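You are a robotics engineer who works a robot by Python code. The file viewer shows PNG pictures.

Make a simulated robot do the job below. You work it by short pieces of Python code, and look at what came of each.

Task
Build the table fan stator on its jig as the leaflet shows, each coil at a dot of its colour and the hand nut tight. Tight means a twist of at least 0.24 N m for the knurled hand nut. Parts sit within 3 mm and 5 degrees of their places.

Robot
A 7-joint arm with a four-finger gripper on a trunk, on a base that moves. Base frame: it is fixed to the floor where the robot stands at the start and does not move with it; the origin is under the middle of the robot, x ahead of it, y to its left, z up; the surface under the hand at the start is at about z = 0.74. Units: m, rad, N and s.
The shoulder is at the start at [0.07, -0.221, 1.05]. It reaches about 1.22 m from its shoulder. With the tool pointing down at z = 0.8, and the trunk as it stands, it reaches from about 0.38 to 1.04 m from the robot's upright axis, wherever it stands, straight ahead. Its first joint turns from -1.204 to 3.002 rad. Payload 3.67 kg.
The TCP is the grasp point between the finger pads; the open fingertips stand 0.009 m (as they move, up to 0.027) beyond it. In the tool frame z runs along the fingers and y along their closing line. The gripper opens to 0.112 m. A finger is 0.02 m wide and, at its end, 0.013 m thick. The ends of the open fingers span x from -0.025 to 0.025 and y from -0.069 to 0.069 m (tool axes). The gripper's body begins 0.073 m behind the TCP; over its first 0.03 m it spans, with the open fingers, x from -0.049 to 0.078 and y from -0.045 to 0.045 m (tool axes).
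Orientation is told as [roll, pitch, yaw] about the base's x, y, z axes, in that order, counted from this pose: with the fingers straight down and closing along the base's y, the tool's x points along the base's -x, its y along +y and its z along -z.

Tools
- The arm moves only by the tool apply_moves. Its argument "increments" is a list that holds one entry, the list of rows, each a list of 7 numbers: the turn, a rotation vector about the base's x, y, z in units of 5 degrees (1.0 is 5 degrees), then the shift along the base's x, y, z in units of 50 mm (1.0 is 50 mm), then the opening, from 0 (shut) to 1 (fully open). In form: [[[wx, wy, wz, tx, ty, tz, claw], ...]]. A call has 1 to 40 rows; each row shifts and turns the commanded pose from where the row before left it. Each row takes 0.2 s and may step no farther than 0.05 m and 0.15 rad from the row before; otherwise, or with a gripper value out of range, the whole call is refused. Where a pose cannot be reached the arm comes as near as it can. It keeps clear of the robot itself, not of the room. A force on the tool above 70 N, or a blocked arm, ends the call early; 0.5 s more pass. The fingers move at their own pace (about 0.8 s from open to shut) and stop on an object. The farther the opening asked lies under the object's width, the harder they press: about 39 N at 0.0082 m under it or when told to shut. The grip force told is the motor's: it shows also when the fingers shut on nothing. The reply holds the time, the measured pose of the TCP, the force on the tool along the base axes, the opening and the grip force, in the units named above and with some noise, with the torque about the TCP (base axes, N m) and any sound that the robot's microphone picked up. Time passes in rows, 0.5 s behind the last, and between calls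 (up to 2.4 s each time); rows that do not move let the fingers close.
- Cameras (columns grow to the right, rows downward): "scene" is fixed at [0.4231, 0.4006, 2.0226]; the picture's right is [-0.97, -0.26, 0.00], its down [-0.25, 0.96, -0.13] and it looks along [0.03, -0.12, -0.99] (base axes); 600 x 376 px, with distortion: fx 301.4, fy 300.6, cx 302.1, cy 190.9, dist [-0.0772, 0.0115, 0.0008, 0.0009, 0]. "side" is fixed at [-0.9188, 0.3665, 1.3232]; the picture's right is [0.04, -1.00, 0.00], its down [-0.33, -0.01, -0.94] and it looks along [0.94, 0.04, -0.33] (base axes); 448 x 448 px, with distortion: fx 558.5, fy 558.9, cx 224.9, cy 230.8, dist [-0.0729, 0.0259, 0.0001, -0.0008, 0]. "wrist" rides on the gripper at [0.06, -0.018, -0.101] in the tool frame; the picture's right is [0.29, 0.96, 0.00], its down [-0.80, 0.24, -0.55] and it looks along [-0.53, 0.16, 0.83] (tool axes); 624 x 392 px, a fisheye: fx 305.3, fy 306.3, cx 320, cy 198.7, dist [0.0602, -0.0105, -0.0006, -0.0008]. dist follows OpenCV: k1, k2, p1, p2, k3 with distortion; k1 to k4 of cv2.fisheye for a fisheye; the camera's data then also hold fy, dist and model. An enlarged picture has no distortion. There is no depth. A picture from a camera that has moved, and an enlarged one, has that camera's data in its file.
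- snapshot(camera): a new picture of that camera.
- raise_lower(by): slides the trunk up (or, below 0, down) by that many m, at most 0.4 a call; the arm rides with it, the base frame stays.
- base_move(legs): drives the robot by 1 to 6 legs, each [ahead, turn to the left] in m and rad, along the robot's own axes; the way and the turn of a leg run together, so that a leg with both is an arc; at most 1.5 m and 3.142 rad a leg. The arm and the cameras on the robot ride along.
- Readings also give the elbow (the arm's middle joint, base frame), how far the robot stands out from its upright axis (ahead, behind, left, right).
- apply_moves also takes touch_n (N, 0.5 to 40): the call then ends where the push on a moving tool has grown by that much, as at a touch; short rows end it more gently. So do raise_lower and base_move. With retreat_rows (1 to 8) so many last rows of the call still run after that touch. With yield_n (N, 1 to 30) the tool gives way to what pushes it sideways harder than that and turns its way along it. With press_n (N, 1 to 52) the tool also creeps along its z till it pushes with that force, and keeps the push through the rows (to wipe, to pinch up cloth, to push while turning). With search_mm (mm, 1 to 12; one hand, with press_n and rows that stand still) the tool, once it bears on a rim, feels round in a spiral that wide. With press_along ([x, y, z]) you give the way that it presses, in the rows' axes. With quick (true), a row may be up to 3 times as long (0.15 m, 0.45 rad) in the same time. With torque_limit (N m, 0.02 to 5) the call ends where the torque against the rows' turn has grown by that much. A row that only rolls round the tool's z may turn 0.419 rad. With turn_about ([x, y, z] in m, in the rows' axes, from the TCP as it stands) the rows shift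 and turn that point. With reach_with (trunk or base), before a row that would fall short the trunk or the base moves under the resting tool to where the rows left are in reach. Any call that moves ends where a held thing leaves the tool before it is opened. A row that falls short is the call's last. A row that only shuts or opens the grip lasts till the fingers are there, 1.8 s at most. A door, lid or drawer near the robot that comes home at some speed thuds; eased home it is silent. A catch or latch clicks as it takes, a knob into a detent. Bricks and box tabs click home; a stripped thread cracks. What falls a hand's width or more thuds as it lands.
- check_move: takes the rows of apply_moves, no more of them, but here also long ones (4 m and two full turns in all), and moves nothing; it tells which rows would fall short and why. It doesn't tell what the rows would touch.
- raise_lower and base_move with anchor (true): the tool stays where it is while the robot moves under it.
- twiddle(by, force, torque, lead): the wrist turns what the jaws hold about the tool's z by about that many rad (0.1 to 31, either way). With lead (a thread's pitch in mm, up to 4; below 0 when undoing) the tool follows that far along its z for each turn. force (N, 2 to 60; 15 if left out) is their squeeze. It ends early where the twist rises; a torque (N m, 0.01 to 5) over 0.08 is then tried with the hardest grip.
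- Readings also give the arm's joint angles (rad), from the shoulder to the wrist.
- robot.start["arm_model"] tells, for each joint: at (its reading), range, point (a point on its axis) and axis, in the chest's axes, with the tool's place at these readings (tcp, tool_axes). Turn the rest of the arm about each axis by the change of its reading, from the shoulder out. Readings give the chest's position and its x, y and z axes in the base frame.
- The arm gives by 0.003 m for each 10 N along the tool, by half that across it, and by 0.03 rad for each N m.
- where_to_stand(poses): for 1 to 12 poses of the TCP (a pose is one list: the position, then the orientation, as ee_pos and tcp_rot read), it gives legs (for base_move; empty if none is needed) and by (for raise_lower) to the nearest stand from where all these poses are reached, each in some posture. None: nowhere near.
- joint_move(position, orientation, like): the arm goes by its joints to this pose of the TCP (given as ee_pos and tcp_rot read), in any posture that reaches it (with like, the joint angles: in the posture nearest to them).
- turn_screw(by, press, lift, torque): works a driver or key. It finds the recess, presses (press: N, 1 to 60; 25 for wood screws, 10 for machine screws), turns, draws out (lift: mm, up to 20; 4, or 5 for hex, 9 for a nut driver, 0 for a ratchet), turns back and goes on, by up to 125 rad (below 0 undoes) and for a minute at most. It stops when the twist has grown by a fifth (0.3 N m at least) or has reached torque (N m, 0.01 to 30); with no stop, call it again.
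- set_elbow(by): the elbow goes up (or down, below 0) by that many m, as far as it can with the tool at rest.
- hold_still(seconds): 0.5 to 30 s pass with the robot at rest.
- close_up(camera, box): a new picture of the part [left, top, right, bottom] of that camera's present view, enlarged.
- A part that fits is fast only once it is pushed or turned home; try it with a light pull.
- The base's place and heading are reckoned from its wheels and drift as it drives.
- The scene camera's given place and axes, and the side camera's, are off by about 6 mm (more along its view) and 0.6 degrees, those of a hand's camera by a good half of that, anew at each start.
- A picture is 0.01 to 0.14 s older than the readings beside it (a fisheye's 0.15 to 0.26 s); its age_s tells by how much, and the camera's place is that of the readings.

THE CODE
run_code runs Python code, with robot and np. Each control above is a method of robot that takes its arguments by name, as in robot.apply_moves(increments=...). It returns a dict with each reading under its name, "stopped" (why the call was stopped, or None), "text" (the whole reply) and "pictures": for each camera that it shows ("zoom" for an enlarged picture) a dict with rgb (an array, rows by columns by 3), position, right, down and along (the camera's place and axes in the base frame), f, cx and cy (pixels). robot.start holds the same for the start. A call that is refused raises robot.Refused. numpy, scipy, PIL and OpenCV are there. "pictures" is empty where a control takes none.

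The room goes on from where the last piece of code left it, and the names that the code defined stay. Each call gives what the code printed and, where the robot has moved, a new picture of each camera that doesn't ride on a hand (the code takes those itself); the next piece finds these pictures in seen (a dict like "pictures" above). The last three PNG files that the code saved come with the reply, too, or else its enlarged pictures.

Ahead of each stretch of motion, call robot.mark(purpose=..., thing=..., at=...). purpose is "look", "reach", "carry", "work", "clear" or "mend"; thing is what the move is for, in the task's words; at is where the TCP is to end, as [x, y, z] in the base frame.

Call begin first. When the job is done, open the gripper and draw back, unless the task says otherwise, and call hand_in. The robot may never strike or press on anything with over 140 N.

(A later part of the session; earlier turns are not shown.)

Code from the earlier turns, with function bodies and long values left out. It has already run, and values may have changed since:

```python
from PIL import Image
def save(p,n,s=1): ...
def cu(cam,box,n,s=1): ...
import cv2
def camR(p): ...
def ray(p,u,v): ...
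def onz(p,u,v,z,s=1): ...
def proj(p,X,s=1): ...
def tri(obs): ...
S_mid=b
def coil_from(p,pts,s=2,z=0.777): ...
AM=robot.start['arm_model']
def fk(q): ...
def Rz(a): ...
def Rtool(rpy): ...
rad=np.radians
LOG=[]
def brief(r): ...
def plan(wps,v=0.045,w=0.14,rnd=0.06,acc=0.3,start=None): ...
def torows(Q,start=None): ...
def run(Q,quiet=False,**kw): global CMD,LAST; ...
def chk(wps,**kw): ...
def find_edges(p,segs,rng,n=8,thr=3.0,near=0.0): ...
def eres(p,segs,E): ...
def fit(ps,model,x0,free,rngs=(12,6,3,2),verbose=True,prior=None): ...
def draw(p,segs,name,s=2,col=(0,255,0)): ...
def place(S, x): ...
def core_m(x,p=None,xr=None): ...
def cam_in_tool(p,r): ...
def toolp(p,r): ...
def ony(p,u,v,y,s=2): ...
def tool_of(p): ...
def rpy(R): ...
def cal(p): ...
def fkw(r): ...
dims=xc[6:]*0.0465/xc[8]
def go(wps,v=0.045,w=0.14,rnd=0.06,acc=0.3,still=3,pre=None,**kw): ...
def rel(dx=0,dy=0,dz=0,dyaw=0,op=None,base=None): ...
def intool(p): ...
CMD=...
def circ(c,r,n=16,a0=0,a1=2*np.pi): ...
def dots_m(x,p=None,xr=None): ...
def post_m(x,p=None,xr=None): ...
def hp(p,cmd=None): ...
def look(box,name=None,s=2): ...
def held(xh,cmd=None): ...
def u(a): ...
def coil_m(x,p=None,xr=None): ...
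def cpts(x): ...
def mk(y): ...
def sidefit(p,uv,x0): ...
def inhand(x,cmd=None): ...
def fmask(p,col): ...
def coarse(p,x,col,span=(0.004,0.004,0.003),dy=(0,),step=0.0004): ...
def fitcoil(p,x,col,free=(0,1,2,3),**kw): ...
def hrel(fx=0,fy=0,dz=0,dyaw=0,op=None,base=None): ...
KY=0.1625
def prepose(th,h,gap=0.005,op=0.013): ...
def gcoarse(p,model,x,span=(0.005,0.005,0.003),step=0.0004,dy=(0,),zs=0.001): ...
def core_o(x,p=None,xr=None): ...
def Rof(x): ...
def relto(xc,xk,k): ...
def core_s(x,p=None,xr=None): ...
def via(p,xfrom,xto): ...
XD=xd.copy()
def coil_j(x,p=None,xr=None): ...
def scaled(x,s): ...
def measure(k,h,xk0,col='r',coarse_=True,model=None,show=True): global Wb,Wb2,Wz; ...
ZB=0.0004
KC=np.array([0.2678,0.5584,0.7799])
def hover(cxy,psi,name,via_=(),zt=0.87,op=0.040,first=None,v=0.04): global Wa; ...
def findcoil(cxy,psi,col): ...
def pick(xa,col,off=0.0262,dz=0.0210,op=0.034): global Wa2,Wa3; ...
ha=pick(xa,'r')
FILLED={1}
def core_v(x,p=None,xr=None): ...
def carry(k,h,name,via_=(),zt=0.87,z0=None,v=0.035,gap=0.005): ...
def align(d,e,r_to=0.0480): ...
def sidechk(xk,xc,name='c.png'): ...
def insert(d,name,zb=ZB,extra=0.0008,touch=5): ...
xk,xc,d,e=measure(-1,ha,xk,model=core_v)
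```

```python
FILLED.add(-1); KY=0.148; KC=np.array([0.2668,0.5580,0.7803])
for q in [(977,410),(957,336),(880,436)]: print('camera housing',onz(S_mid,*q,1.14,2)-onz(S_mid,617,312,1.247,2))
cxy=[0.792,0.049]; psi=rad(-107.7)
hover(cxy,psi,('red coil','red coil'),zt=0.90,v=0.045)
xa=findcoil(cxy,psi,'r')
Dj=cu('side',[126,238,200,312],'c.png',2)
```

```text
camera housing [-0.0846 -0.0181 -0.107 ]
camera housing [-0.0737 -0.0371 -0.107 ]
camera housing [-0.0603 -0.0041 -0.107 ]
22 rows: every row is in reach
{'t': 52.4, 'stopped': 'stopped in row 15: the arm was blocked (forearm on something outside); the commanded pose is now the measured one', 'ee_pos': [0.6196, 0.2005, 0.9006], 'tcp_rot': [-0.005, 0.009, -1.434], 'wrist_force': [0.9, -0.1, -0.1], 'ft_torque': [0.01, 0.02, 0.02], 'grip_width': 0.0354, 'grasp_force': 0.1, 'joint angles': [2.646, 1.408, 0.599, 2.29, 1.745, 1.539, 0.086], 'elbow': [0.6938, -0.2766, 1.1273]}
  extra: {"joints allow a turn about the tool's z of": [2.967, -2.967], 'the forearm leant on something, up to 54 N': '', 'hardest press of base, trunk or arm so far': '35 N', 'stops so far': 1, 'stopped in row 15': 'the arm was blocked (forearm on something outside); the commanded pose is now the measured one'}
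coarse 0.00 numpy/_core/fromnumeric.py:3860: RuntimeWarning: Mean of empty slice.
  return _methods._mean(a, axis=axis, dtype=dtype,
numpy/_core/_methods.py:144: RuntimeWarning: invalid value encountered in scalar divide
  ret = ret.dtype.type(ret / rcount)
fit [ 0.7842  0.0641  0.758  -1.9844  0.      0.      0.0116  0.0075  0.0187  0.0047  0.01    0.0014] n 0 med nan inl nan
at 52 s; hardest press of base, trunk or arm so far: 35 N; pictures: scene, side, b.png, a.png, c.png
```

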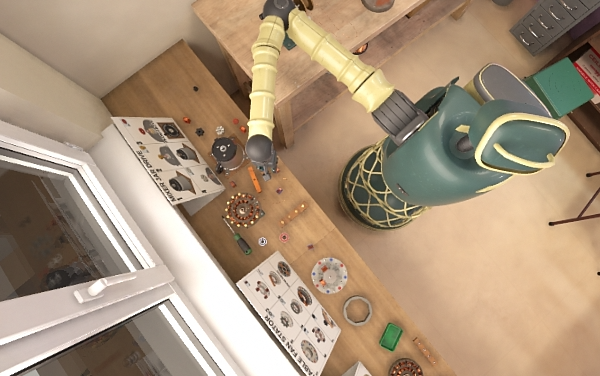

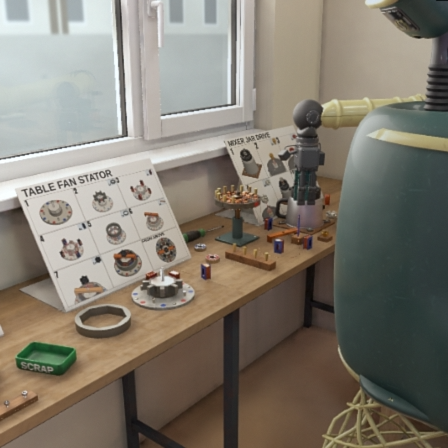

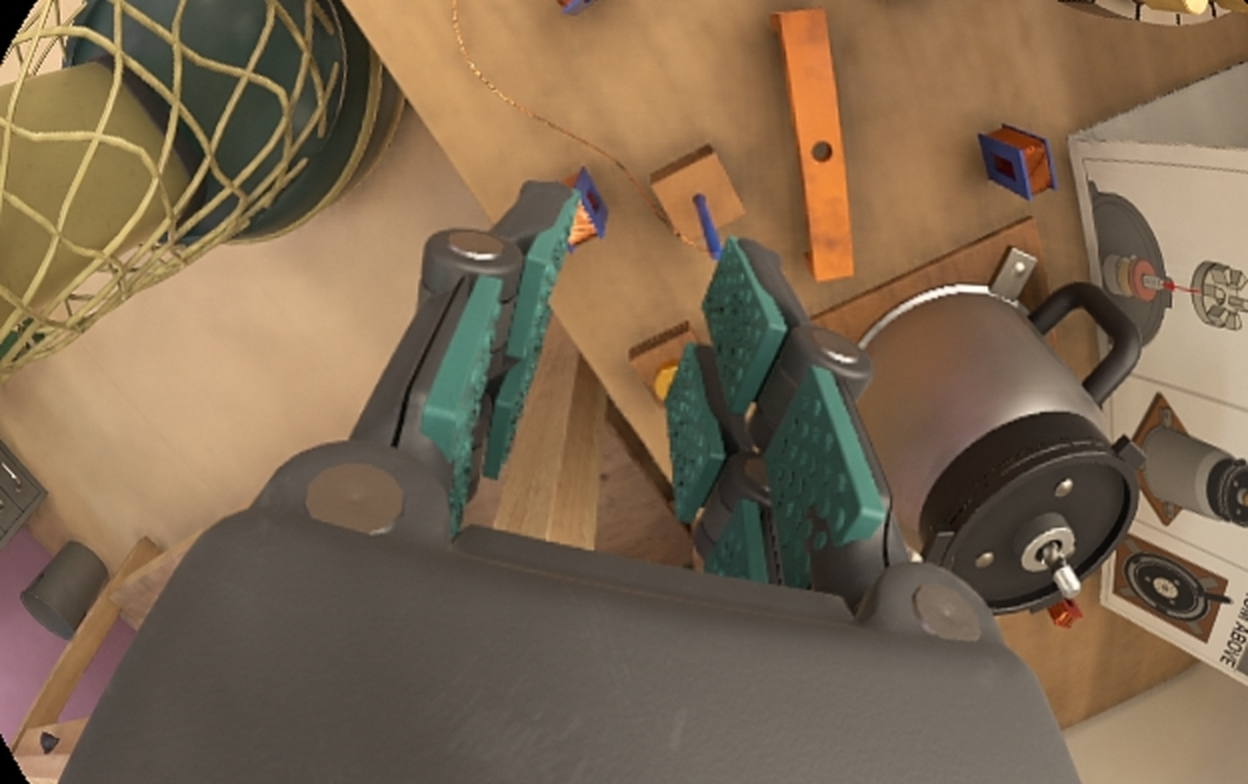

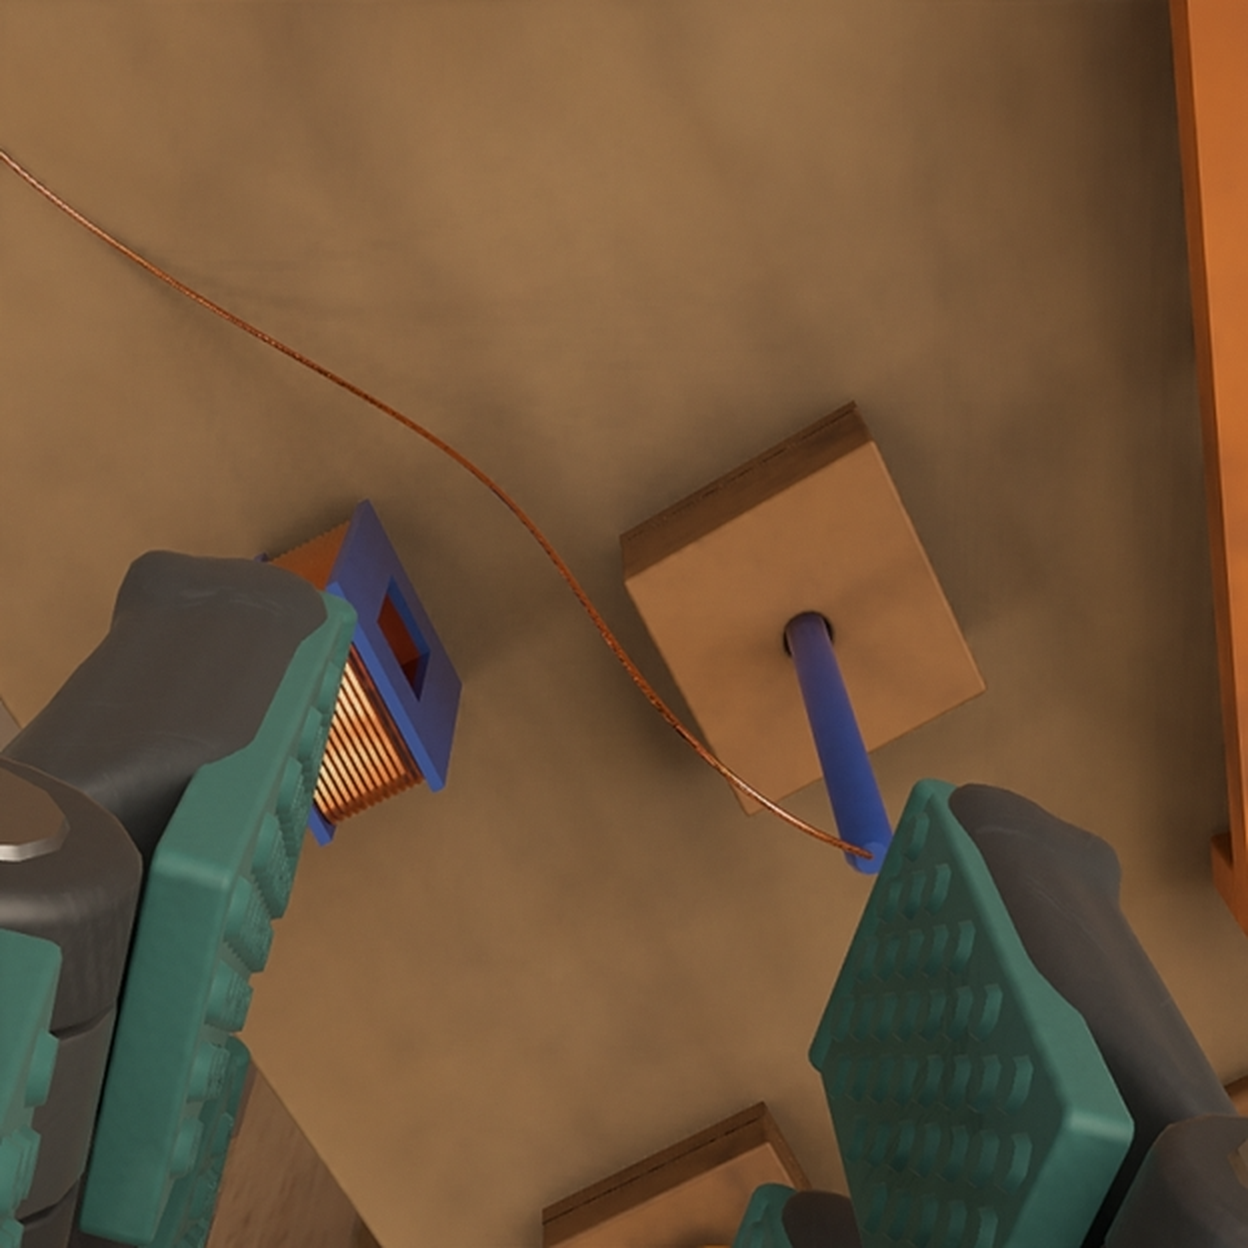

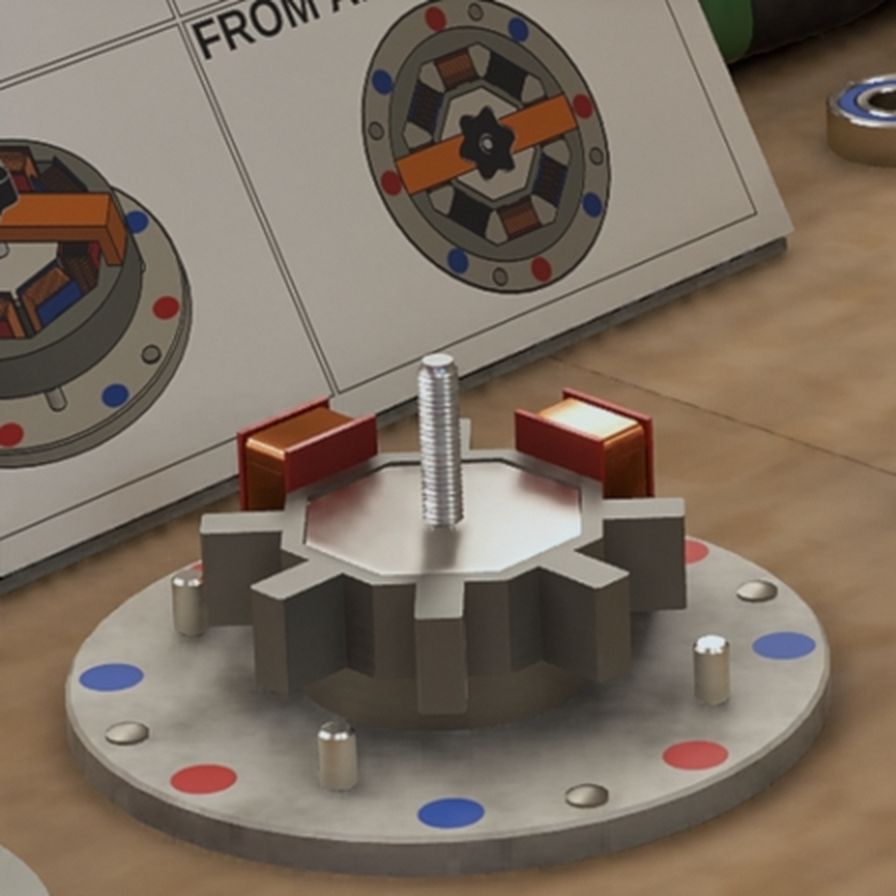

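```python
print(LAST['text'])
Se=cu('scene',[240,0,340,63],'a.png',2)
im0=robot.start['pictures']['scene']['rgb']; im1=seen['scene']['rgb']
save(np.hstack([im0[0:120,200:400],im1[0:120,200:400]]),'b.png',3)
Ws_=look([0,0,624,392],'c.png')
Wm2=look([330,0,560,170]); Wm3=look([220,0,400,150]); Wm4=look([420,110,624,330]); CMDm=CMD.copy()
```

```text
t: 52.4
ee_pos: [0.6196, 0.2005, 0.9006]
tcp_rot: [-0.005, 0.009, -1.434]
wrist_force: [0.9, -0.1, -0.1]
ft_torque: [0.01, 0.02, 0.02]
grip_width: 0.0354
grasp_force: 0.1
joint angles: [2.646, 1.408, 0.599, 2.29, 1.745, 1.539, 0.086]
elbow: [0.6938, -0.2766, 1.1273]
joints allow a turn about the tool's z of: [2.967, -2.967]
the forearm leant on something, up to 54 N
trunk travel left (down, up): [-0.498, 0.342]
robot x, y, heading: [-0.0029, -0.0017, 0.994]
stands out: [0.562, 0.28, 0.3, 0.821]
chest position: [-0.0004, -0.001, 1.0496]
chest axes: [[0.5468, 0.8373, 0.0002], [-0.8373, 0.5468, 0.0005], [0.0003, -0.0004, 1.0]]
hardest press of base, trunk or arm so far: 35 N
stops so far: 1
stopped in row 15: the arm was blocked (forearm on something outside); the commanded pose is now the measured one
at 52 s; hardest press of base, trunk or arm so far: 35 N; pictures: a.png, b.png, c.png
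```

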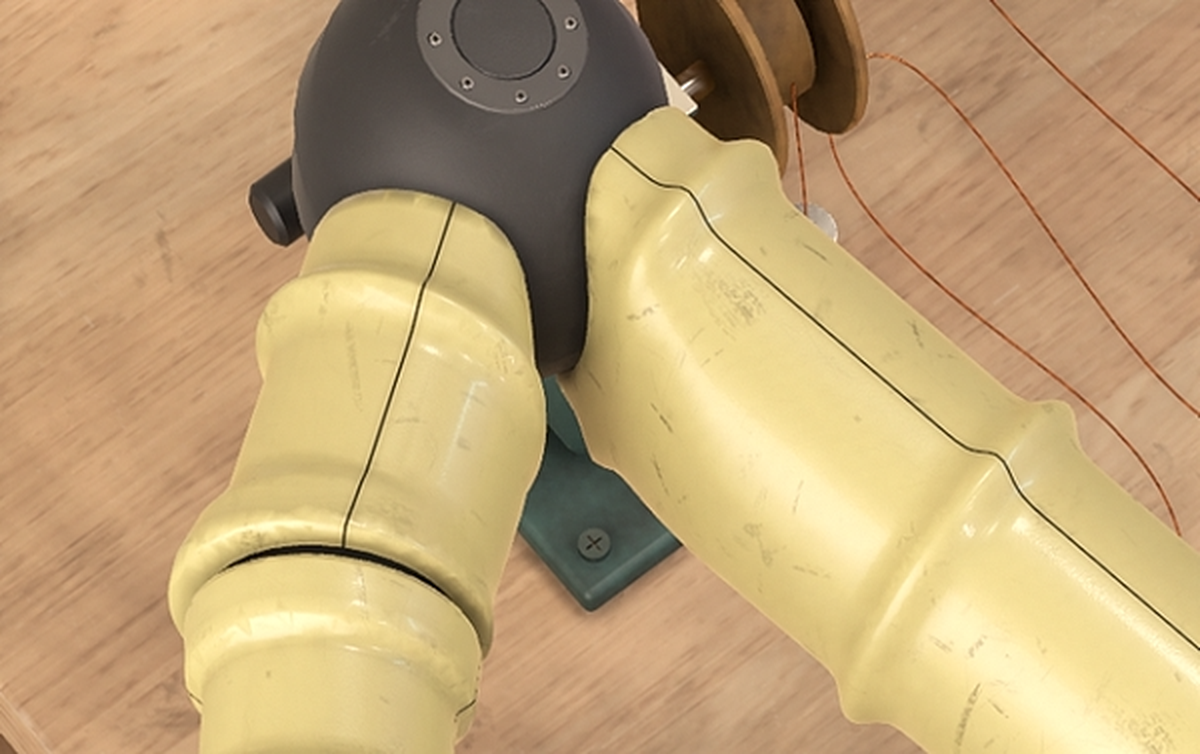

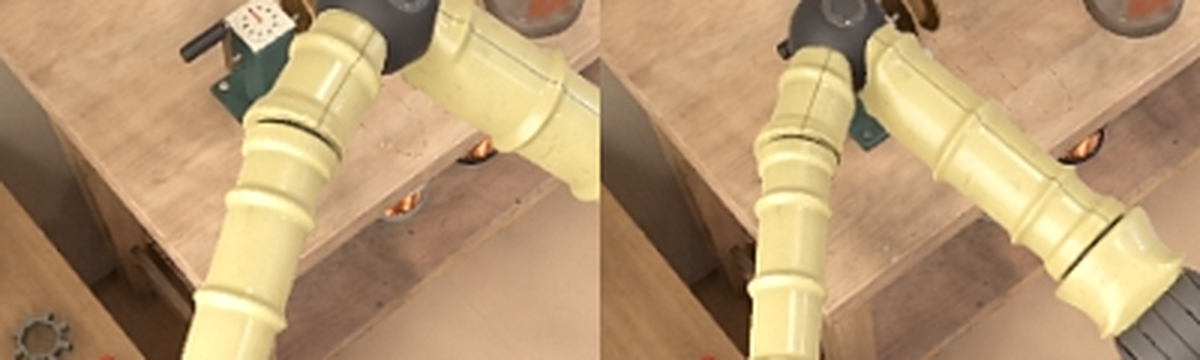

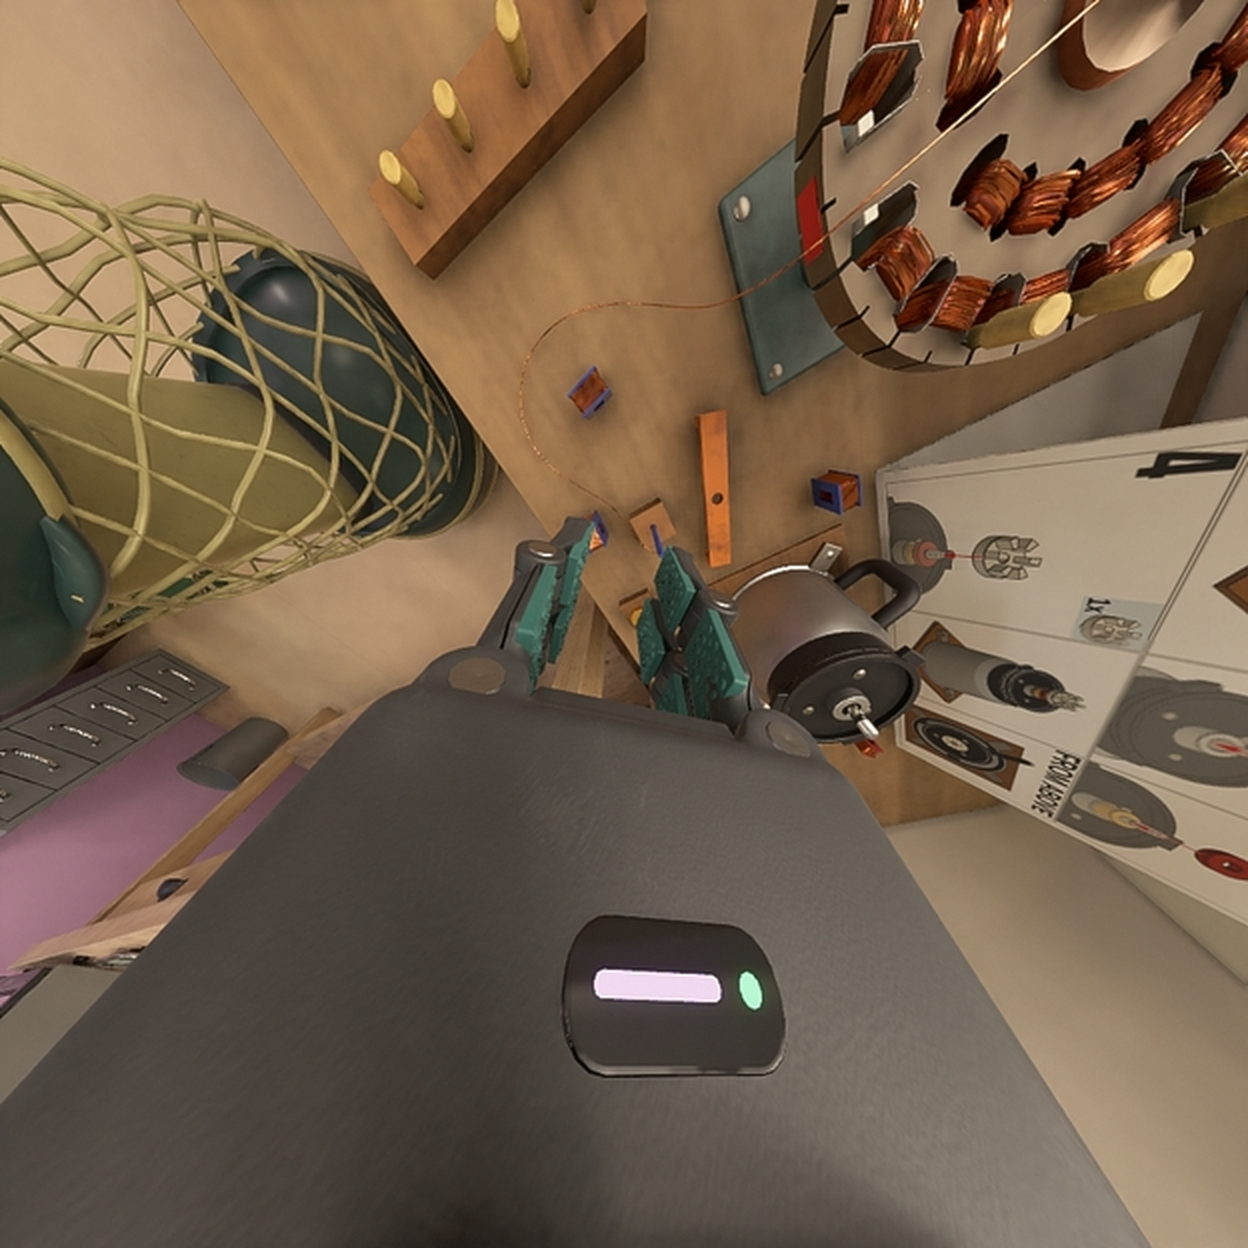

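```python
CH=Rz(0.9925)
def fkj(q):
    R=np.eye(3);t=np.zeros(3);pts=[];ax=[]
    for i in range(7):
        p=np.array(AM['point'][i]);a=np.array(AM['axis'][i]);a=a/np.linalg.norm(a);pts.append(R@p+t);ax.append(R@a)
        Ri=cv2.Rodrigues(a*(q[i]-AM['at'][i]))[0]; t=R@(p-Ri@p)+t; R=R@Ri
    P=R@np.array(AM['tcp'])+t; pts=np.array(pts); ax=np.array(ax)
    return P,R@np.array(AM['tool_axes']).T,pts,np.vstack([np.cross(ax,P-pts).T,ax.T])
RNG=np.array(AM['range'])
def track(q,Q,cz=1.0497,qref=None,k=0.0,W=np.ones(7),CH=CH):
    q=np.array(q,float); out=[]; c=np.array([0,0,cz])
    for row in Q:
        Pt=CH.T@(row[:3]-c); Rt=CH.T@Rtool([0,0,row[3]])
        for it in range(6):
            P,R,pts,Jm=fkj(q); err=np.r_[Pt-P,cv2.Rodrigues(Rt@R.T)[0].ravel()]
            Ji=(Jm/W).T@np.linalg.inv((Jm/W)@Jm.T+1e-6*np.eye(6)); dq=Ji@err*(1/(4-it) if it<3 else 1)
            if qref is not None and it<4: dq+=(np.eye(7)-Ji@Jm)@(qref-q)*k
            q=q+dq
        out.append(np.r_[q,CH@fkj(q)[2][3]+c])
    return np.array(out)
for i in range(6,len(LOG)):
    c0,r0=LOG[i-1]; c1,r1=LOG[i]
    if np.linalg.norm(c1[:3]-c0[:3])<0.02: continue
    Q=np.linspace(c0,c1,15)[1:]; res=[]
    for qref,k in ((None,0),(np.array(AM['at']),0.3),(RNG.mean(1),0.3)):
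        o=track(r0['joint angles'],Q,qref=qref,k=k); res.append(round(o[-1,9],3))
    print(i,'true elbow z %.3f'%(fk(r1['joint angles'])[2][3][2]+1.0497),res)
```

```text
7 true elbow z 1.181 [np.float64(1.201), np.float64(1.181), np.float64(1.216)]
8 true elbow z 1.162 [np.float64(1.16), np.float64(1.17), np.float64(1.218)]
10 true elbow z 1.182 [np.float64(1.166), np.float64(1.179), np.float64(1.146)]
14 true elbow z 1.267 [np.float64(1.259), np.float64(1.269), np.float64(1.219)]
15 true elbow z 1.250 [np.float64(1.249), np.float64(1.239), np.float64(1.204)]
17 true elbow z 1.257 [np.float64(1.256), np.float64(1.253), np.float64(1.206)]
21 true elbow z 1.128 [np.float64(1.135), np.float64(1.082), np.float64(1.095)]
at 52 s; hardest press of base, trunk or arm so far: 35 N; pictures: none, as the robot has not moved
```

```python
def swivel(q,dz):
    q=np.array(q,float); P0,R0_,pts,_=fkj(q); z0=pts[3][2]
    for it in range(400):
        P,R,pts,Jm=fkj(q); e=z0+dz-pts[3][2]
        if abs(e)<1e-3: break
        n=np.linalg.svd(Jm)[2][-1]; g=(fkj(q+n*1e-4)[2][3][2]-pts[3][2])/1e-4
        q=q+n*np.clip(e/g,-.03,.03)+np.linalg.pinv(Jm)@np.r_[P0-P,cv2.Rodrigues(R0_@R.T)[0].ravel()]
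    return q
WIND=np.array([0.67,-0.29])
def armclear(o,cz=1.0497):
    m=9
    for q in o[:,:7]:
        pts=fkj(q)[2]@CH.T+[0,0,cz]; L=np.vstack([np.linspace(pts[1],pts[3],12),np.linspace(pts[3],pts[5],12)])
        dh=np.maximum(np.linalg.norm(L[:,:2]-WIND,axis=1)-0.12,0); dz=np.maximum(L[:,2]-1.09,0); m=min(m,np.hypot(dh,dz).min()-0.065)
    return m
def P5(x,y,z,a): return np.array([x,y,z,rad(a),0.03])
legs=[('Rd',[P5(.785,.026,.9,-108),P5(.785,.026,.781,-108)]),('jig',[P5(.785,.026,.9,-108),P5(.218,.49,.9,-126),P5(.218,.49,.79,-126)]),
('Rc',[P5(.218,.49,.95,-126),P5(1.05,.10,.95,-268),P5(1.05,.10,.781,-268)]),('jig',[P5(1.05,.10,.95,-268),P5(.2,.607,.9,-216),P5(.2,.607,.79,-216)])]
legs2=legs[:2]+[('Rc',[P5(.218,.49,.95,-126),P5(1.05,.05,.95,-88),P5(1.05,.05,.781,-88)]),('jig',[P5(1.05,.05,.95,-88),P5(.2,.607,.9,-216),P5(.2,.607,.79,-216)])]
for dz in (0.2,0.28):
  for LG in (legs,legs2):
    q=swivel(LAST['joint angles'],dz); s=CMD.copy(); print('raise',dz,q)
    for n,wp in LG:
        Q=plan(wp,start=s); o=track(q,Q); q=o[-1,:7]; s=Q[-1]
        print('  ',n,'clear %.3f'%armclear(o),'end',o[-1],'lim margin',np.minimum(o[:,:7]-RNG[:,0],RNG[:,1]-o[:,:7]).min(0).round(2))
```

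```text
raise 0.2 [ 3.0049  0.9912  0.0164  2.29    1.9502  1.0941 -0.0433]
   Rd clear -0.012 end [ 3.3213  1.0802 -0.6862  2.0799  1.8254  0.9458 -0.0537  0.61   -0.3296  1.2758] lim margin [-0.45  1.38  1.88  0.23  0.89  0.88  2.87]
   jig clear -0.007 end [ 2.3989 -0.0608  0.6699  2.1199  2.2889  0.5362  1.3866  0.381   0.2779  1.4118] lim margin [-0.45  0.34  1.81  0.11  0.49  0.93  1.62]
   Rc clear 0.118 end [ 2.4041  0.8317 -0.2916  1.2897  2.701   0.8875  1.9998  0.6913 -0.062   1.2798] lim margin [0.1  0.35 1.77 0.3  0.16 0.94 1.  ]
   jig clear 0.120 end [ 2.4203 -0.313   0.5445  1.8234  2.8716  0.5708  2.4549  0.2637  0.3248  1.3963] lim margin [ 0.21  0.09  1.98  0.43 -0.03  0.94  0.55]
raise 0.2 [ 3.0049  0.9912  0.0164  2.29    1.9502  1.0941 -0.0433]
   Rd clear -0.012 end [ 3.3213  1.0802 -0.6862  2.0799  1.8254  0.9458 -0.0537  0.61   -0.3296  1.2758] lim margin [-0.45  1.38  1.88  0.23  0.89  0.88  2.87]
   jig clear -0.007 end [ 2.3989 -0.0608  0.6699  2.1199  2.2889  0.5362  1.3866  0.381   0.2779  1.4118] lim margin [-0.45  0.34  1.81  0.11  0.49  0.93  1.62]
   Rc clear -0.026 end [ 2.5788  1.2975  0.1459  1.3191  1.9214  1.2244 -0.8293  0.7008 -0.2449  1.1536] lim margin [-0.08  0.35  1.76  0.27  0.45  0.53  1.62]
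   jig clear -0.024 end [ 2.3827 -0.2564  0.5912  1.8234  2.7178  0.5954  2.5783  0.2959  0.3256  1.3902] lim margin [0.   0.15 1.91 0.39 0.12 0.55 0.42]
raise 0.28 [ 2.9927  0.7807 -0.0901  2.2901  2.0976  0.8909 -0.1611]
   Rd clear 0.028 end [ 3.1141  0.9369 -0.6317  2.0799  1.9794  0.7625 -0.1373  0.6056 -0.2672  1.3395] lim margin [-0.29  1.18  1.93  0.23  0.74  1.07  2.77]
   jig clear 0.032 end [ 2.4941 -0.1923  0.5771  2.1199  2.6328  0.4257  1.0941  0.3042  0.2788  1.4354] lim margin [-0.29  0.21  1.93  0.11  0.2   1.1   1.91]
   Rc clear 0.164 end [ 2.3186  0.6758 -0.4708  1.2897  3.0791  0.8422  1.7692  0.6773  0.0138  1.2948] lim margin [ 0.13  0.22  1.9   0.3  -0.22  0.99  1.23]
   jig clear 0.166 end [ 2.5071 -0.4646  0.4308  1.8234  3.2938  0.5598  2.1098  0.18    0.322   1.399 ] lim margin [ 0.26 -0.06  2.01  0.43 -0.43  0.99  0.89]
raise 0.28 [ 2.9927  0.7807 -0.0901  2.2901  2.0976  0.8909 -0.1611]
   Rd clear 0.028 end [ 3.1141  0.9369 -0.6317  2.0799  1.9794  0.7625 -0.1373  0.6056 -0.2672  1.3395] lim margin [-0.29  1.18  1.93  0.23  0.74  1.07  2.77]
   jig clear 0.032 end [ 2.4941 -0.1923  0.5771  2.1199  2.6328  0.4257  1.0941  0.3042  0.2788  1.4354] lim margin [-0.29  0.21  1.93  0.11  0.2   1.1   1.91]
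   Rc clear 0.007 end [ 2.5999  1.1939 -0.0166  1.3192  2.0772  1.1225 -0.8797  0.6995 -0.2184  1.1945] lim margin [-0.05  0.22  1.89  0.27  0.18  0.69  1.91]
   jig clear 0.010 end [ 2.4903 -0.4327  0.4536  1.8234  3.2067  0.5557  2.1811  0.1972  0.3227  1.4   ] lim margin [ 0.03 -0.03  2.08  0.39 -0.35  0.69  0.82]
at 52 s; hardest press of base, trunk or arm so far: 35 N; pictures: none, as the robot has not moved
```

```python
def track(q,Q,cz=1.0497,CH=CH):
    q=np.array(q,float); out=[]; c=np.array([0,0,cz])
    for row in Q:
        Pt=CH.T@(row[:3]-c); Rt=CH.T@Rtool([0,0,row[3]])
        for it in range(5):
            P,R,pts,Jm=fkj(q); err=np.r_[Pt-P,cv2.Rodrigues(Rt@R.T)[0].ravel()]*(1/(3-it) if it<2 else 1); Wt=np.ones(7)
            for _ in range(3):
                dq=(Jm/Wt).T@np.linalg.solve((Jm/Wt)@Jm.T+1e-5*np.eye(6),err)
                bad=((q+dq>RNG[:,1])&(dq>0))|((q+dq<RNG[:,0])&(dq<0))
                if not (bad&(Wt==1)).any(): break
                Wt[bad]=1e6
            q=q+dq
        out.append(np.r_[q,CH@fkj(q)[2][3]+c])
    return np.array(out)
more=[('nut',[P5(.268,.558,.95,-36),P5(.975,.11,.95,-36),P5(.975,.11,.77,-36)]),('jig',[P5(.975,.11,.95,-36),P5(.268,.558,.95,-36),P5(.268,.558,.83,-36)])]
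for up,dz in ((0.25,0),(0.33,0),(0.33,0.06)):
  for LG in (legs+more,legs2+more):
    q=swivel(LAST['joint angles'],dz); s=rel(dz=up); print('trunk',up,'raise',dz)
    for n,wp in LG:
        Q=plan(wp,start=s); o=track(q,Q,cz=1.0497+up); q=o[-1,:7]; s=Q[-1]
        print('  ',n,'clear %.3f'%armclear(o,1.0497+up),'end',o[-1].round(2),'lim',np.minimum(o[:,:7]-RNG[:,0],RNG[:,1]-o[:,:7]).min(0).round(2))
```

```text
trunk 0.25 raise 0
   Rd clear -0.065 end [ 2.55  2.    0.29  1.9   1.12  1.38 -0.08  0.58 -0.39  1.11] lim [0.32 0.57 1.98 0.22 1.14 0.33 2.91]
   jig clear -0.065 end [ 3.2   2.44 -0.79  2.32  0.53  1.73  1.08  0.51 -0.19  0.89] lim [-0.24  0.12  1.78  0.02  1.65  0.27  1.92]
   Rc clear -0.065 end [ 1.8   1.05  0.31  1.09  2.37  0.77  2.14  0.74 -0.08  1.33] lim [-0.45  0.01  1.77  0.19  0.49  0.01  0.67]
   jig clear 0.174 end [ 1.91 -0.29  0.5   1.66  2.16  0.45  3.    0.34  0.43  1.43] lim [0.58 0.11 1.98 0.47 0.5  1.08 0.  ]
   nut clear 0.133 end [ 1.85  1.18  0.44  1.34  1.98  0.77 -1.6   0.74 -0.14  1.33] lim [0.59 0.11 1.72 0.42 0.72 0.88 0.02]
   jig clear 0.134 end [1.8  0.12 0.77 1.83 1.64 0.78 0.06 0.53 0.35 1.39] lim [0.58 0.52 1.72 0.42 0.89 0.89 1.41]
trunk 0.25 raise 0
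   Rd clear -0.065 end [ 2.55  2.    0.29  1.9   1.12  1.38 -0.08  0.58 -0.39  1.11] lim [0.32 0.57 1.98 0.22 1.14 0.33 2.91]
   jig clear -0.065 end [ 3.2   2.44 -0.79  2.32  0.53  1.73  1.08  0.51 -0.19  0.89] lim [-0.24  0.12  1.78  0.02  1.65  0.27  1.92]
   Rc clear -0.065 end [ 3.13  1.91 -0.05  1.35  1.25  1.45 -0.81  0.65 -0.3   1.12] lim [-0.45  0.    1.77  0.19  1.45  0.01  1.91]
   jig clear -0.053 end [ 1.91 -0.29  0.5   1.66  2.16  0.45  3.    0.34  0.43  1.43] lim [-0.19  0.11  1.93  0.43  0.69  0.34  0.  ]
   nut clear 0.133 end [ 1.85  1.18  0.44  1.34  1.98  0.77 -1.6   0.74 -0.14  1.33] lim [0.59 0.11 1.72 0.42 0.72 0.88 0.02]
   jig clear 0.134 end [1.8  0.12 0.77 1.83 1.64 0.78 0.06 0.53 0.35 1.39] lim [0.58 0.52 1.72 0.42 0.89 0.89 1.41]
trunk 0.33 raise 0
   Rd clear -0.057 end [ 2.66  1.99  0.05  1.79  1.08  1.23 -0.07  0.59 -0.38  1.18] lim [0.31 0.58 1.98 0.22 1.14 0.41 2.91]
   jig clear -0.050 end [ 3.21  2.63 -0.82  2.14  0.4   1.74  1.01  0.45 -0.14  0.92] lim [-0.24 -0.07  1.75  0.13  1.69  0.17  1.99]
   Rc clear -0.061 end [ 3.25  2.03 -0.22  1.26  1.15  1.34  2.34  0.64 -0.26  1.15] lim [-0.39 -0.17  1.75  0.33  1.61  0.01  0.62]
   jig clear -0.065 end [0.83 0.2  1.77 1.55 0.84 1.57 2.9  0.49 0.22 1.03] lim [-0.29  0.39  0.61  0.08  1.17  0.17  0.  ]
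   nut clear 0.094 end [ 1.14  1.24  1.32  1.21  1.68  0.9  -1.57  0.72 -0.18  1.29] lim [1.6  0.6  0.8  0.47 1.18 0.43 0.12]
   jig clear 0.096 end [ 1.21  0.36  1.35  1.73  1.16  1.3  -0.05  0.6   0.24  1.19] lim [1.6  0.76 1.14 0.47 1.19 0.61 1.44]
trunk 0.33 raise 0
   Rd clear -0.057 end [ 2.66  1.99  0.05  1.79  1.08  1.23 -0.07  0.59 -0.38  1.18] lim [0.31 0.58 1.98 0.22 1.14 0.41 2.91]
   jig clear -0.050 end [ 3.21  2.63 -0.82  2.14  0.4   1.74  1.01  0.45 -0.14  0.92] lim [-0.24 -0.07  1.75  0.13  1.69  0.17  1.99]
   Rc clear -0.065 end [ 1.49  1.13  0.65  0.99  2.24  0.77 -1.03  0.74 -0.12  1.33] lim [-0.39 -0.17  1.75  0.33  0.62  0.02  1.97]
   jig clear 0.150 end [0.91 0.21 1.66 1.55 0.93 1.5  2.96 0.51 0.24 1.07] lim [0.86 0.61 0.87 0.5  0.64 0.4  0.01]
   nut clear 0.103 end [ 1.21  1.23  1.2   1.21  1.72  0.87 -1.57  0.73 -0.17  1.3 ] lim [1.5  0.61 0.91 0.47 1.14 0.51 0.07]
   jig clear 0.105 end [ 1.27  0.35  1.27  1.73  1.2   1.24 -0.03  0.6   0.26  1.22] lim [1.5  0.75 1.23 0.47 1.15 0.67 1.44]
trunk 0.33 raise 0.06
   Rd clear -0.065 end [ 2.7   2.17  0.17  1.79  0.97  1.4  -0.17  0.54 -0.37  1.1 ] lim [0.02 0.4  2.15 0.22 1.09 0.27 2.83]
   jig clear -0.065 end [ 3.21  2.63 -0.82  2.14  0.4   1.74  1.01  0.45 -0.14  0.92] lim [-0.25 -0.07  1.75  0.13  1.81  0.17  1.99]
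   Rc clear -0.065 end [ 3.22  2.15 -0.01  1.27  1.    1.47  2.28  0.62 -0.25  1.1 ] lim [-0.39 -0.17  1.74  0.33  1.04  0.01  0.41]
   jig clear -0.065 end [ 3.55  2.83 -0.98  1.83  0.52  1.75  2.66  0.45  0.05  0.92] lim [-0.58 -0.26  1.58  0.36  1.72  0.02  0.34]
   nut clear -0.065 end [ 3.32  2.44  0.21  1.22  0.63  1.62 -1.87  0.57 -0.16  1.  ] lim [-0.71 -0.43  1.58  0.47  1.7  -0.02  0.37]
   jig clear -0.065 end [ 3.53  2.66 -0.92  1.99  0.61  1.77 -0.49  0.51 -0.02  0.95] lim [-0.56 -0.09  1.64  0.29  1.83  0.03  1.21]
trunk 0.33 raise 0.06
   Rd clear -0.065 end [ 2.7   2.17  0.17  1.79  0.97  1.4  -0.17  0.54 -0.37  1.1 ] lim [0.02 0.4  2.15 0.22 1.09 0.27 2.83]
   jig clear -0.065 end [ 3.21  2.63 -0.82  2.14  0.4   1.74  1.01  0.45 -0.14  0.92] lim [-0.25 -0.07  1.75  0.13  1.81  0.17  1.99]
   Rc clear -0.065 end [ 1.46  1.15  0.72  0.99  2.19  0.79 -1.01  0.74 -0.12  1.33] lim [-0.39 -0.17  1.26  0.33  0.67  0.02  1.92]
   jig clear 0.144 end [0.91 0.21 1.66 1.55 0.93 1.5  2.96 0.51 0.24 1.07] lim [0.95 0.61 0.87 0.5  0.69 0.41 0.01]
   nut clear 0.103 end [ 1.21  1.23  1.2   1.21  1.72  0.87 -1.57  0.73 -0.17  1.3 ] lim [1.5  0.61 0.91 0.47 1.14 0.51 0.07]
   jig clear 0.105 end [ 1.27  0.35  1.28  1.73  1.2   1.24 -0.03  0.6   0.26  1.22] lim [1.5  0.75 1.22 0.47 1.15 0.67 1.44]
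at 52 s; hardest press of base, trunk or arm so far: 35 N; pictures: none, as the robot has not moved
```

```python
def manifold(pose,h,cz):
    global CH
    CH0=CH; CH=Rz(h)
    s=np.r_[CH@np.array(AM['tcp'])+[0,0,cz],h,0.03]; q=track(AM['at'],np.linspace(s,pose,25),cz=cz,CH=CH)[-1,:7]
    Pt=CH.T@(pose[:3]-[0,0,cz]); Rt=CH.T@Rtool([0,0,pose[3]]); out=[]
    for sg in (1,-1):
        qq=q.copy(); npv=None; o=[]
        for it in range(60):
            P,R,pts,Jm=fkj(qq); n=np.linalg.svd(Jm)[2][-1]
            n=n*sg if npv is None else n*np.sign(n@npv); npv=n
            err=np.r_[Pt-P,cv2.Rodrigues(Rt@R.T)[0].ravel()]
            if np.linalg.norm(err)<0.02 and (qq>RNG[:,0]).all() and (qq<RNG[:,1]).all(): o.append(np.r_[qq,CH@pts[3]+[0,0,cz],armclear(qq[None],cz)])
            qq=qq+0.07*n+np.linalg.pinv(Jm)@err
        out=out[::-1]+o
    CH=CH0; return np.array(out)
targets={'Rd':P5(.785,.026,.781,-108),'Rc':P5(1.05,.05,.781,-88),'Ba':P5(.59,.165,.781,-130),'Bc':P5(.75,.275,.781,-130),'j-126':P5(.218,.49,.79,-126),'j-216':P5(.2,.607,.79,-216),'j99':P5(.254,.64,.79,99)}
for cz in (1.05,1.2):
  for h in (0.2,0.45,0.7,0.99):
    s=''
    for n,t in targets.items():
        M=manifold(t,h,cz)
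        if len(M)==0: s+=' %s:none'%n; continue
        j=M[:,10].argmax() if n[0]!='j' else np.minimum(M[:,:7]-RNG[:,0],RNG[:,1]-M[:,:7]).min(1).argmax()
        s+=' | %s c%.2f z%.2f q1 %.1f q2 %.2f'%(n,M[j,10],M[j,9],M[j,0],M[j,1])
    print(cz,h,s)
```

```text
1.05 0.2  | Rd c0.08 z1.37 q1 2.3 q2 0.03 | Rc c0.03 z1.14 q1 1.8 q2 0.02 | Ba c0.23 z1.42 q1 2.4 q2 -0.20 | Bc c0.23 z1.32 q1 2.2 q2 -0.22 | j-126 c0.23 z0.98 q1 1.4 q2 -0.39 j-216:none j99:none
1.05 0.45  | Rd c0.09 z1.40 q1 2.4 q2 0.23 | Rc c0.07 z1.22 q1 2.0 q2 0.30 | Ba c0.24 z1.44 q1 2.5 q2 -0.04 | Bc c0.23 z1.35 q1 2.3 q2 -0.01 | j-126 c0.23 z0.99 q1 1.5 q2 -0.15 | j-216 c0.28 z1.01 q1 1.5 q2 -0.34 | j99 c0.28 z1.00 q1 1.5 q2 -0.34
1.05 0.7  | Rd c0.11 z1.42 q1 2.5 q2 0.39 | Rc c0.10 z1.26 q1 2.2 q2 0.56 | Ba c0.25 z1.45 q1 2.5 q2 0.11 | Bc c0.24 z1.38 q1 2.4 q2 0.18 | j-126 c0.24 z1.05 q1 1.6 q2 0.09 | j-216 c0.31 z1.29 q1 2.1 q2 -0.27 | j99 c0.28 z1.01 q1 1.5 q2 -0.06
1.05 0.99  | Rd c0.09 z1.41 q1 -0.3 q2 2.45 | Rc c0.12 z1.29 q1 2.4 q2 0.81 | Ba c0.26 z1.47 q1 2.6 q2 0.27 | Bc c0.25 z1.41 q1 2.5 q2 0.39 | j-126 c0.27 z1.01 q1 1.5 q2 0.41 | j-216 c0.32 z1.37 q1 2.3 q2 -0.17 | j99 c0.29 z1.09 q1 1.7 q2 0.27
1.2 0.2  | Rd c0.10 z1.42 q1 2.1 q2 -0.02 | Rc c0.05 z1.17 q1 1.6 q2 -0.01 | Ba c0.25 z1.46 q1 2.2 q2 -0.32 | Bc c0.27 z1.37 q1 2.0 q2 -0.30 | j-126 c0.24 z0.90 q1 0.9 q2 -0.34 j-216:none j99:none
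1.2 0.45  | Rd c0.11 z1.44 q1 2.1 q2 0.21 | Rc c0.11 z1.26 q1 1.8 q2 0.31 | Ba c0.26 z1.47 q1 2.2 q2 -0.13 | Bc c0.28 z1.40 q1 2.0 q2 -0.07 | j-126 c0.23 z0.95 q1 1.1 q2 -0.13 | j-216 c0.29 z0.98 q1 1.1 q2 -0.33 | j99 c0.29 z1.01 q1 1.2 q2 -0.34
1.2 0.7  | Rd c0.12 z1.46 q1 2.2 q2 0.43 | Rc c0.15 z1.31 q1 1.9 q2 0.59 | Ba c0.27 z1.48 q1 2.2 q2 0.06 | Bc c0.29 z1.43 q1 2.1 q2 0.15 | j-126 c0.24 z1.05 q1 1.3 q2 0.10 | j-216 c0.29 z0.90 q1 0.9 q2 -0.11 | j99 c0.28 z1.03 q1 1.2 q2 -0.06
1.2 0.99  | Rd c0.02 z1.34 q1 -0.1 q2 1.89 | Rc c0.18 z1.34 q1 2.1 q2 0.89 | Ba c0.28 z1.48 q1 2.3 q2 0.33 | Bc c0.30 z1.45 q1 2.2 q2 0.42 | j-126 c0.27 z1.05 q1 1.3 q2 0.41 | j-216 c0.33 z1.42 q1 2.1 q2 -0.28 | j99 c0.32 z1.21 q1 1.6 q2 0.20
at 52 s; hardest press of base, trunk or arm so far: 35 N; pictures: none, as the robot has not moved
```

```python
def turn_sim(q,pose,h0,h1,cz):
    global CH
    m=9
    for h in np.linspace(h0,h1,10):
        CH=Rz(h); o=track(q,[pose],cz=cz,CH=CH); q=o[-1,:7]; m=min(m,armclear(o,cz))
    return q,m,o[-1,7:]
ringlegs=[('ring',[P5(.2,.607,.9,-216),P5(.12,.62,.9,-180),P5(.12,.62,.78,-180)]),('j99',[P5(.254,.64,.9,0),P5(.254,.64,.79,99)])]
for h in (0.7,0.8):
 for up in (0.0,0.12):
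  for ez in (1.42,1.47):
    cz=1.0497+up; s=rel(dz=up); q=swivel(LAST['joint angles'],0.12 if up==0 else 0)
    q,m,el=turn_sim(q,s,0.9925,h,cz); q=swivel(q,ez+up-el[2]); print('h',h,'up',up,'ez',ez,'turn clear %.3f'%m,el.round(2),q.round(2))
    for n,wp in legs2+more+ringlegs:
        Q=plan(wp,start=s); o=track(q,Q,cz=cz,CH=CH); q=o[-1,:7]; s=Q[-1]
        print('  ',n,'clear %.3f'%armclear(o,cz),'el',o[-1,7:].round(2),'lim',np.minimum(o[:,:7]-RNG[:,0],RNG[:,1]-o[:,:7]).min(0).round(2))
```

```text
h 0.7 up 0.0 ez 1.42 turn clear 0.046 [ 0.61 -0.23  1.34] [ 2.63  0.57  0.35  2.16  2.2   0.86 -0.22]
   Rd clear 0.027 el [ 0.61 -0.27  1.34] lim [0.2  0.99 2.23 0.36 0.66 1.07 2.79]
   jig clear 0.031 el [0.29 0.24 1.41] lim [0.18 0.03 1.73 0.25 0.14 1.09 2.03]
   Rc clear 0.017 el [ 0.69 -0.2   1.2 ] lim [0.32 0.04 1.69 0.42 0.12 0.73 2.04]
   jig clear 0.020 el [0.33 0.28 1.35] lim [0.37 0.   1.71 0.56 0.   0.73 0.37]
   nut clear -0.065 el [ 0.69 -0.26  1.1 ] lim [0.67 0.01 1.23 0.57 0.33 0.45 0.39]
   jig clear -0.065 el [0.56 0.21 1.22] lim [0.92 0.42 1.23 0.57 0.87 0.45 1.49]
   ring clear 0.262 el [0.35 0.31 1.29] lim [0.63 0.   1.33 0.73 0.4  0.82 0.54]
   j99 clear 0.279 el [0.54 0.26 1.1 ] lim [0.83 0.01 1.17 0.91 0.63 0.61 0.43]
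h 0.7 up 0.0 ez 1.47 turn clear 0.046 [ 0.61 -0.23  1.34] [ 2.69  0.39  0.2   2.16  2.43  0.71 -0.41]
   Rd clear 0.070 el [ 0.59 -0.18  1.39] lim [0.2  0.8  2.38 0.36 0.43 1.24 2.59]
   jig clear 0.072 el [0.28 0.24 1.42] lim [0.19 0.   1.77 0.25 0.   1.26 2.1 ]
   Rc clear 0.023 el [ 0.69 -0.19  1.21] lim [0.29 0.01 1.71 0.42 0.05 0.75 2.04]
   jig clear 0.026 el [0.33 0.28 1.35] lim [0.36 0.   1.73 0.56 0.01 0.75 0.37]
   nut clear -0.065 el [ 0.69 -0.26  1.1 ] lim [0.66 0.01 1.23 0.57 0.32 0.45 0.39]
   jig clear -0.065 el [0.56 0.21 1.22] lim [0.91 0.42 1.23 0.57 0.87 0.45 1.49]
   ring clear 0.262 el [0.35 0.31 1.29] lim [0.63 0.   1.33 0.73 0.4  0.82 0.54]
   j99 clear 0.279 el [0.54 0.26 1.1 ] lim [0.82 0.01 1.17 0.91 0.62 0.62 0.43]
h 0.7 up 0.12 ez 1.42 turn clear 0.073 [ 0.65 -0.26  1.4 ] [ 2.63  0.57  0.35  2.16  2.2   0.86 -0.22]
   Rd clear 0.069 el [ 0.65 -0.21  1.4 ] lim [0.34 0.98 2.23 0.36 0.67 1.15 2.79]
   jig clear 0.071 el [0.35 0.3  1.43] lim [0.4  0.   1.8  0.25 0.34 1.3  1.65]
   Rc clear 0.058 el [ 0.71 -0.19  1.24] lim [0.59 0.01 1.68 0.39 0.54 0.83 1.65]
   jig clear 0.062 el [0.38 0.33 1.36] lim [0.57 0.   1.73 0.54 0.12 0.83 0.15]
   nut clear 0.007 el [ 0.71 -0.23  1.19] lim [0.93 0.01 1.34 0.54 0.66 0.65 0.17]
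   jig clear 0.010 el [0.56 0.24 1.27] lim [0.98 0.38 1.34 0.54 1.01 0.65 1.48]
   ring clear 0.289 el [0.39 0.34 1.29] lim [0.88 0.   1.45 0.76 0.71 0.92 0.35]
   j99 clear 0.295 el [0.53 0.28 1.17] lim [1.1  0.   1.3  0.95 0.93 0.75 0.43]
h 0.7 up 0.12 ez 1.47 turn clear 0.073 [ 0.65 -0.26  1.4 ] [ 2.69  0.39  0.2   2.16  2.44  0.7  -0.42]
   Rd clear 0.101 el [ 0.64 -0.12  1.44] lim [0.28 0.79 2.38 0.36 0.43 1.31 2.59]
   jig clear 0.103 el [0.35 0.3  1.43] lim [0.41 0.   1.83 0.25 0.   1.48 1.64]
   Rc clear 0.058 el [ 0.71 -0.19  1.24] lim [0.59 0.02 1.68 0.39 0.55 0.83 1.65]
   jig clear 0.062 el [0.38 0.33 1.36] lim [0.57 0.   1.73 0.54 0.12 0.83 0.15]
   nut clear 0.007 el [ 0.71 -0.23  1.19] lim [0.93 0.01 1.35 0.54 0.66 0.65 0.18]
   jig clear 0.011 el [0.56 0.24 1.27] lim [0.98 0.38 1.35 0.54 1.01 0.65 1.48]
   ring clear 0.289 el [0.39 0.34 1.29] lim [0.88 0.   1.45 0.76 0.71 0.92 0.35]
   j99 clear 0.295 el [0.53 0.28 1.17] lim [1.1  0.   1.3  0.95 0.93 0.75 0.43]
h 0.8 up 0.0 ez 1.42 turn clear 0.046 [ 0.63 -0.24  1.33] [ 2.73  0.65  0.22  2.21  2.17  0.86 -0.19]
   Rd clear 0.026 el [ 0.61 -0.27  1.34] lim [0.04 1.06 2.36 0.31 0.7  1.07 2.8 ]
   jig clear 0.030 el [0.3  0.25 1.42] lim [0.03 0.09 1.79 0.2  0.16 1.08 1.99]
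   Rc clear 0.019 el [ 0.69 -0.2   1.21] lim [0.28 0.1  1.76 0.37 0.14 0.73 2.  ]
   jig clear 0.022 el [0.29 0.3  1.37] lim [0.34 0.   1.83 0.5  0.   0.73 0.49]
   nut clear -0.058 el [ 0.7  -0.26  1.12] lim [0.59 0.01 1.34 0.52 0.12 0.46 0.51]
   jig clear -0.055 el [0.55 0.23 1.26] lim [0.76 0.5  1.34 0.52 0.82 0.46 1.5 ]
   ring clear 0.273 el [0.3  0.32 1.33] lim [0.53 0.   1.44 0.67 0.23 0.9  0.64]
   j99 clear 0.283 el [0.55 0.28 1.12] lim [0.7  0.01 1.24 0.86 0.41 0.68 0.47]
h 0.8 up 0.0 ez 1.47 turn clear 0.046 [ 0.63 -0.24  1.33] [ 2.76  0.47  0.09  2.21  2.38  0.71 -0.37]
   Rd clear 0.069 el [ 0.59 -0.19  1.39] lim [0.09 0.88 2.26 0.31 0.48 1.23 2.61]
   jig clear 0.071 el [0.27 0.25 1.43] lim [0.09 0.04 1.84 0.2  0.   1.25 2.13]
   Rc clear 0.031 el [ 0.69 -0.19  1.22] lim [0.26 0.05 1.8  0.37 0.   0.77 2.05]
   jig clear 0.034 el [0.29 0.3  1.37] lim [0.32 0.   1.83 0.5  0.   0.77 0.49]
   nut clear -0.058 el [ 0.7  -0.26  1.12] lim [0.59 0.01 1.34 0.52 0.12 0.46 0.51]
   jig clear -0.055 el [0.55 0.23 1.26] lim [0.76 0.5  1.34 0.52 0.82 0.46 1.5 ]
   ring clear 0.273 el [0.3  0.32 1.33] lim [0.53 0.   1.44 0.67 0.23 0.9  0.64]
   j99 clear 0.283 el [0.55 0.28 1.12] lim [0.7  0.01 1.24 0.86 0.41 0.68 0.47]
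h 0.8 up 0.12 ez 1.42 turn clear 0.073 [ 0.66 -0.26  1.37] [ 2.73  0.65  0.22  2.21  2.17  0.86 -0.19]
   Rd clear 0.069 el [ 0.66 -0.21  1.4 ] lim [0.22 1.06 2.37 0.31 0.7  1.15 2.81]
   jig clear 0.070 el [0.31 0.32 1.45] lim [0.27 0.   1.86 0.2  0.4  1.3  1.74]
   Rc clear 0.077 el [ 0.72 -0.18  1.26] lim [0.47 0.01 1.79 0.34 0.41 0.88 1.74]
   jig clear 0.082 el [0.33 0.35 1.4 ] lim [ 0.52 -0.01  1.88  0.49  0.    0.88  0.25]
   nut clear 0.025 el [ 0.71 -0.23  1.21] lim [0.83 0.   1.44 0.49 0.45 0.67 0.27]
   jig clear 0.028 el [0.55 0.26 1.3 ] lim [0.84 0.45 1.44 0.49 0.97 0.67 1.48]
   ring clear 0.301 el [0.35 0.37 1.34] lim [0.77 0.   1.54 0.7  0.55 1.   0.41]
   j99 clear 0.300 el [0.54 0.3  1.19] lim [0.97 0.01 1.37 0.89 0.74 0.81 0.48]
h 0.8 up 0.12 ez 1.47 turn clear 0.073 [ 0.66 -0.26  1.37] [ 2.76  0.46  0.09  2.21  2.39  0.71 -0.38]
   Rd clear 0.102 el [ 0.65 -0.12  1.44] lim [0.21 0.87 2.28 0.31 0.48 1.31 2.63]
   jig clear 0.104 el [0.31 0.32 1.45] lim [0.33 0.   1.93 0.2  0.   1.48 1.74]
   Rc clear 0.078 el [ 0.72 -0.18  1.26] lim [0.47 0.01 1.79 0.34 0.41 0.88 1.75]
   jig clear 0.082 el [0.34 0.35 1.39] lim [0.52 0.   1.86 0.49 0.02 0.88 0.24]
   nut clear 0.024 el [ 0.71 -0.23  1.21] lim [0.84 0.01 1.44 0.49 0.47 0.66 0.26]
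   jig clear 0.027 el [0.55 0.26 1.3 ] lim [0.85 0.45 1.44 0.49 0.97 0.66 1.48]
   ring clear 0.300 el [0.35 0.37 1.34] lim [0.78 0.   1.53 0.7  0.57 1.   0.4 ]
   j99 clear 0.300 el [0.54 0.3  1.19] lim [0.97 0.01 1.37 0.89 0.74 0.81 0.48]
at 52 s; hardest press of base, trunk or arm so far: 35 N; pictures: none, as the robot has not moved
```

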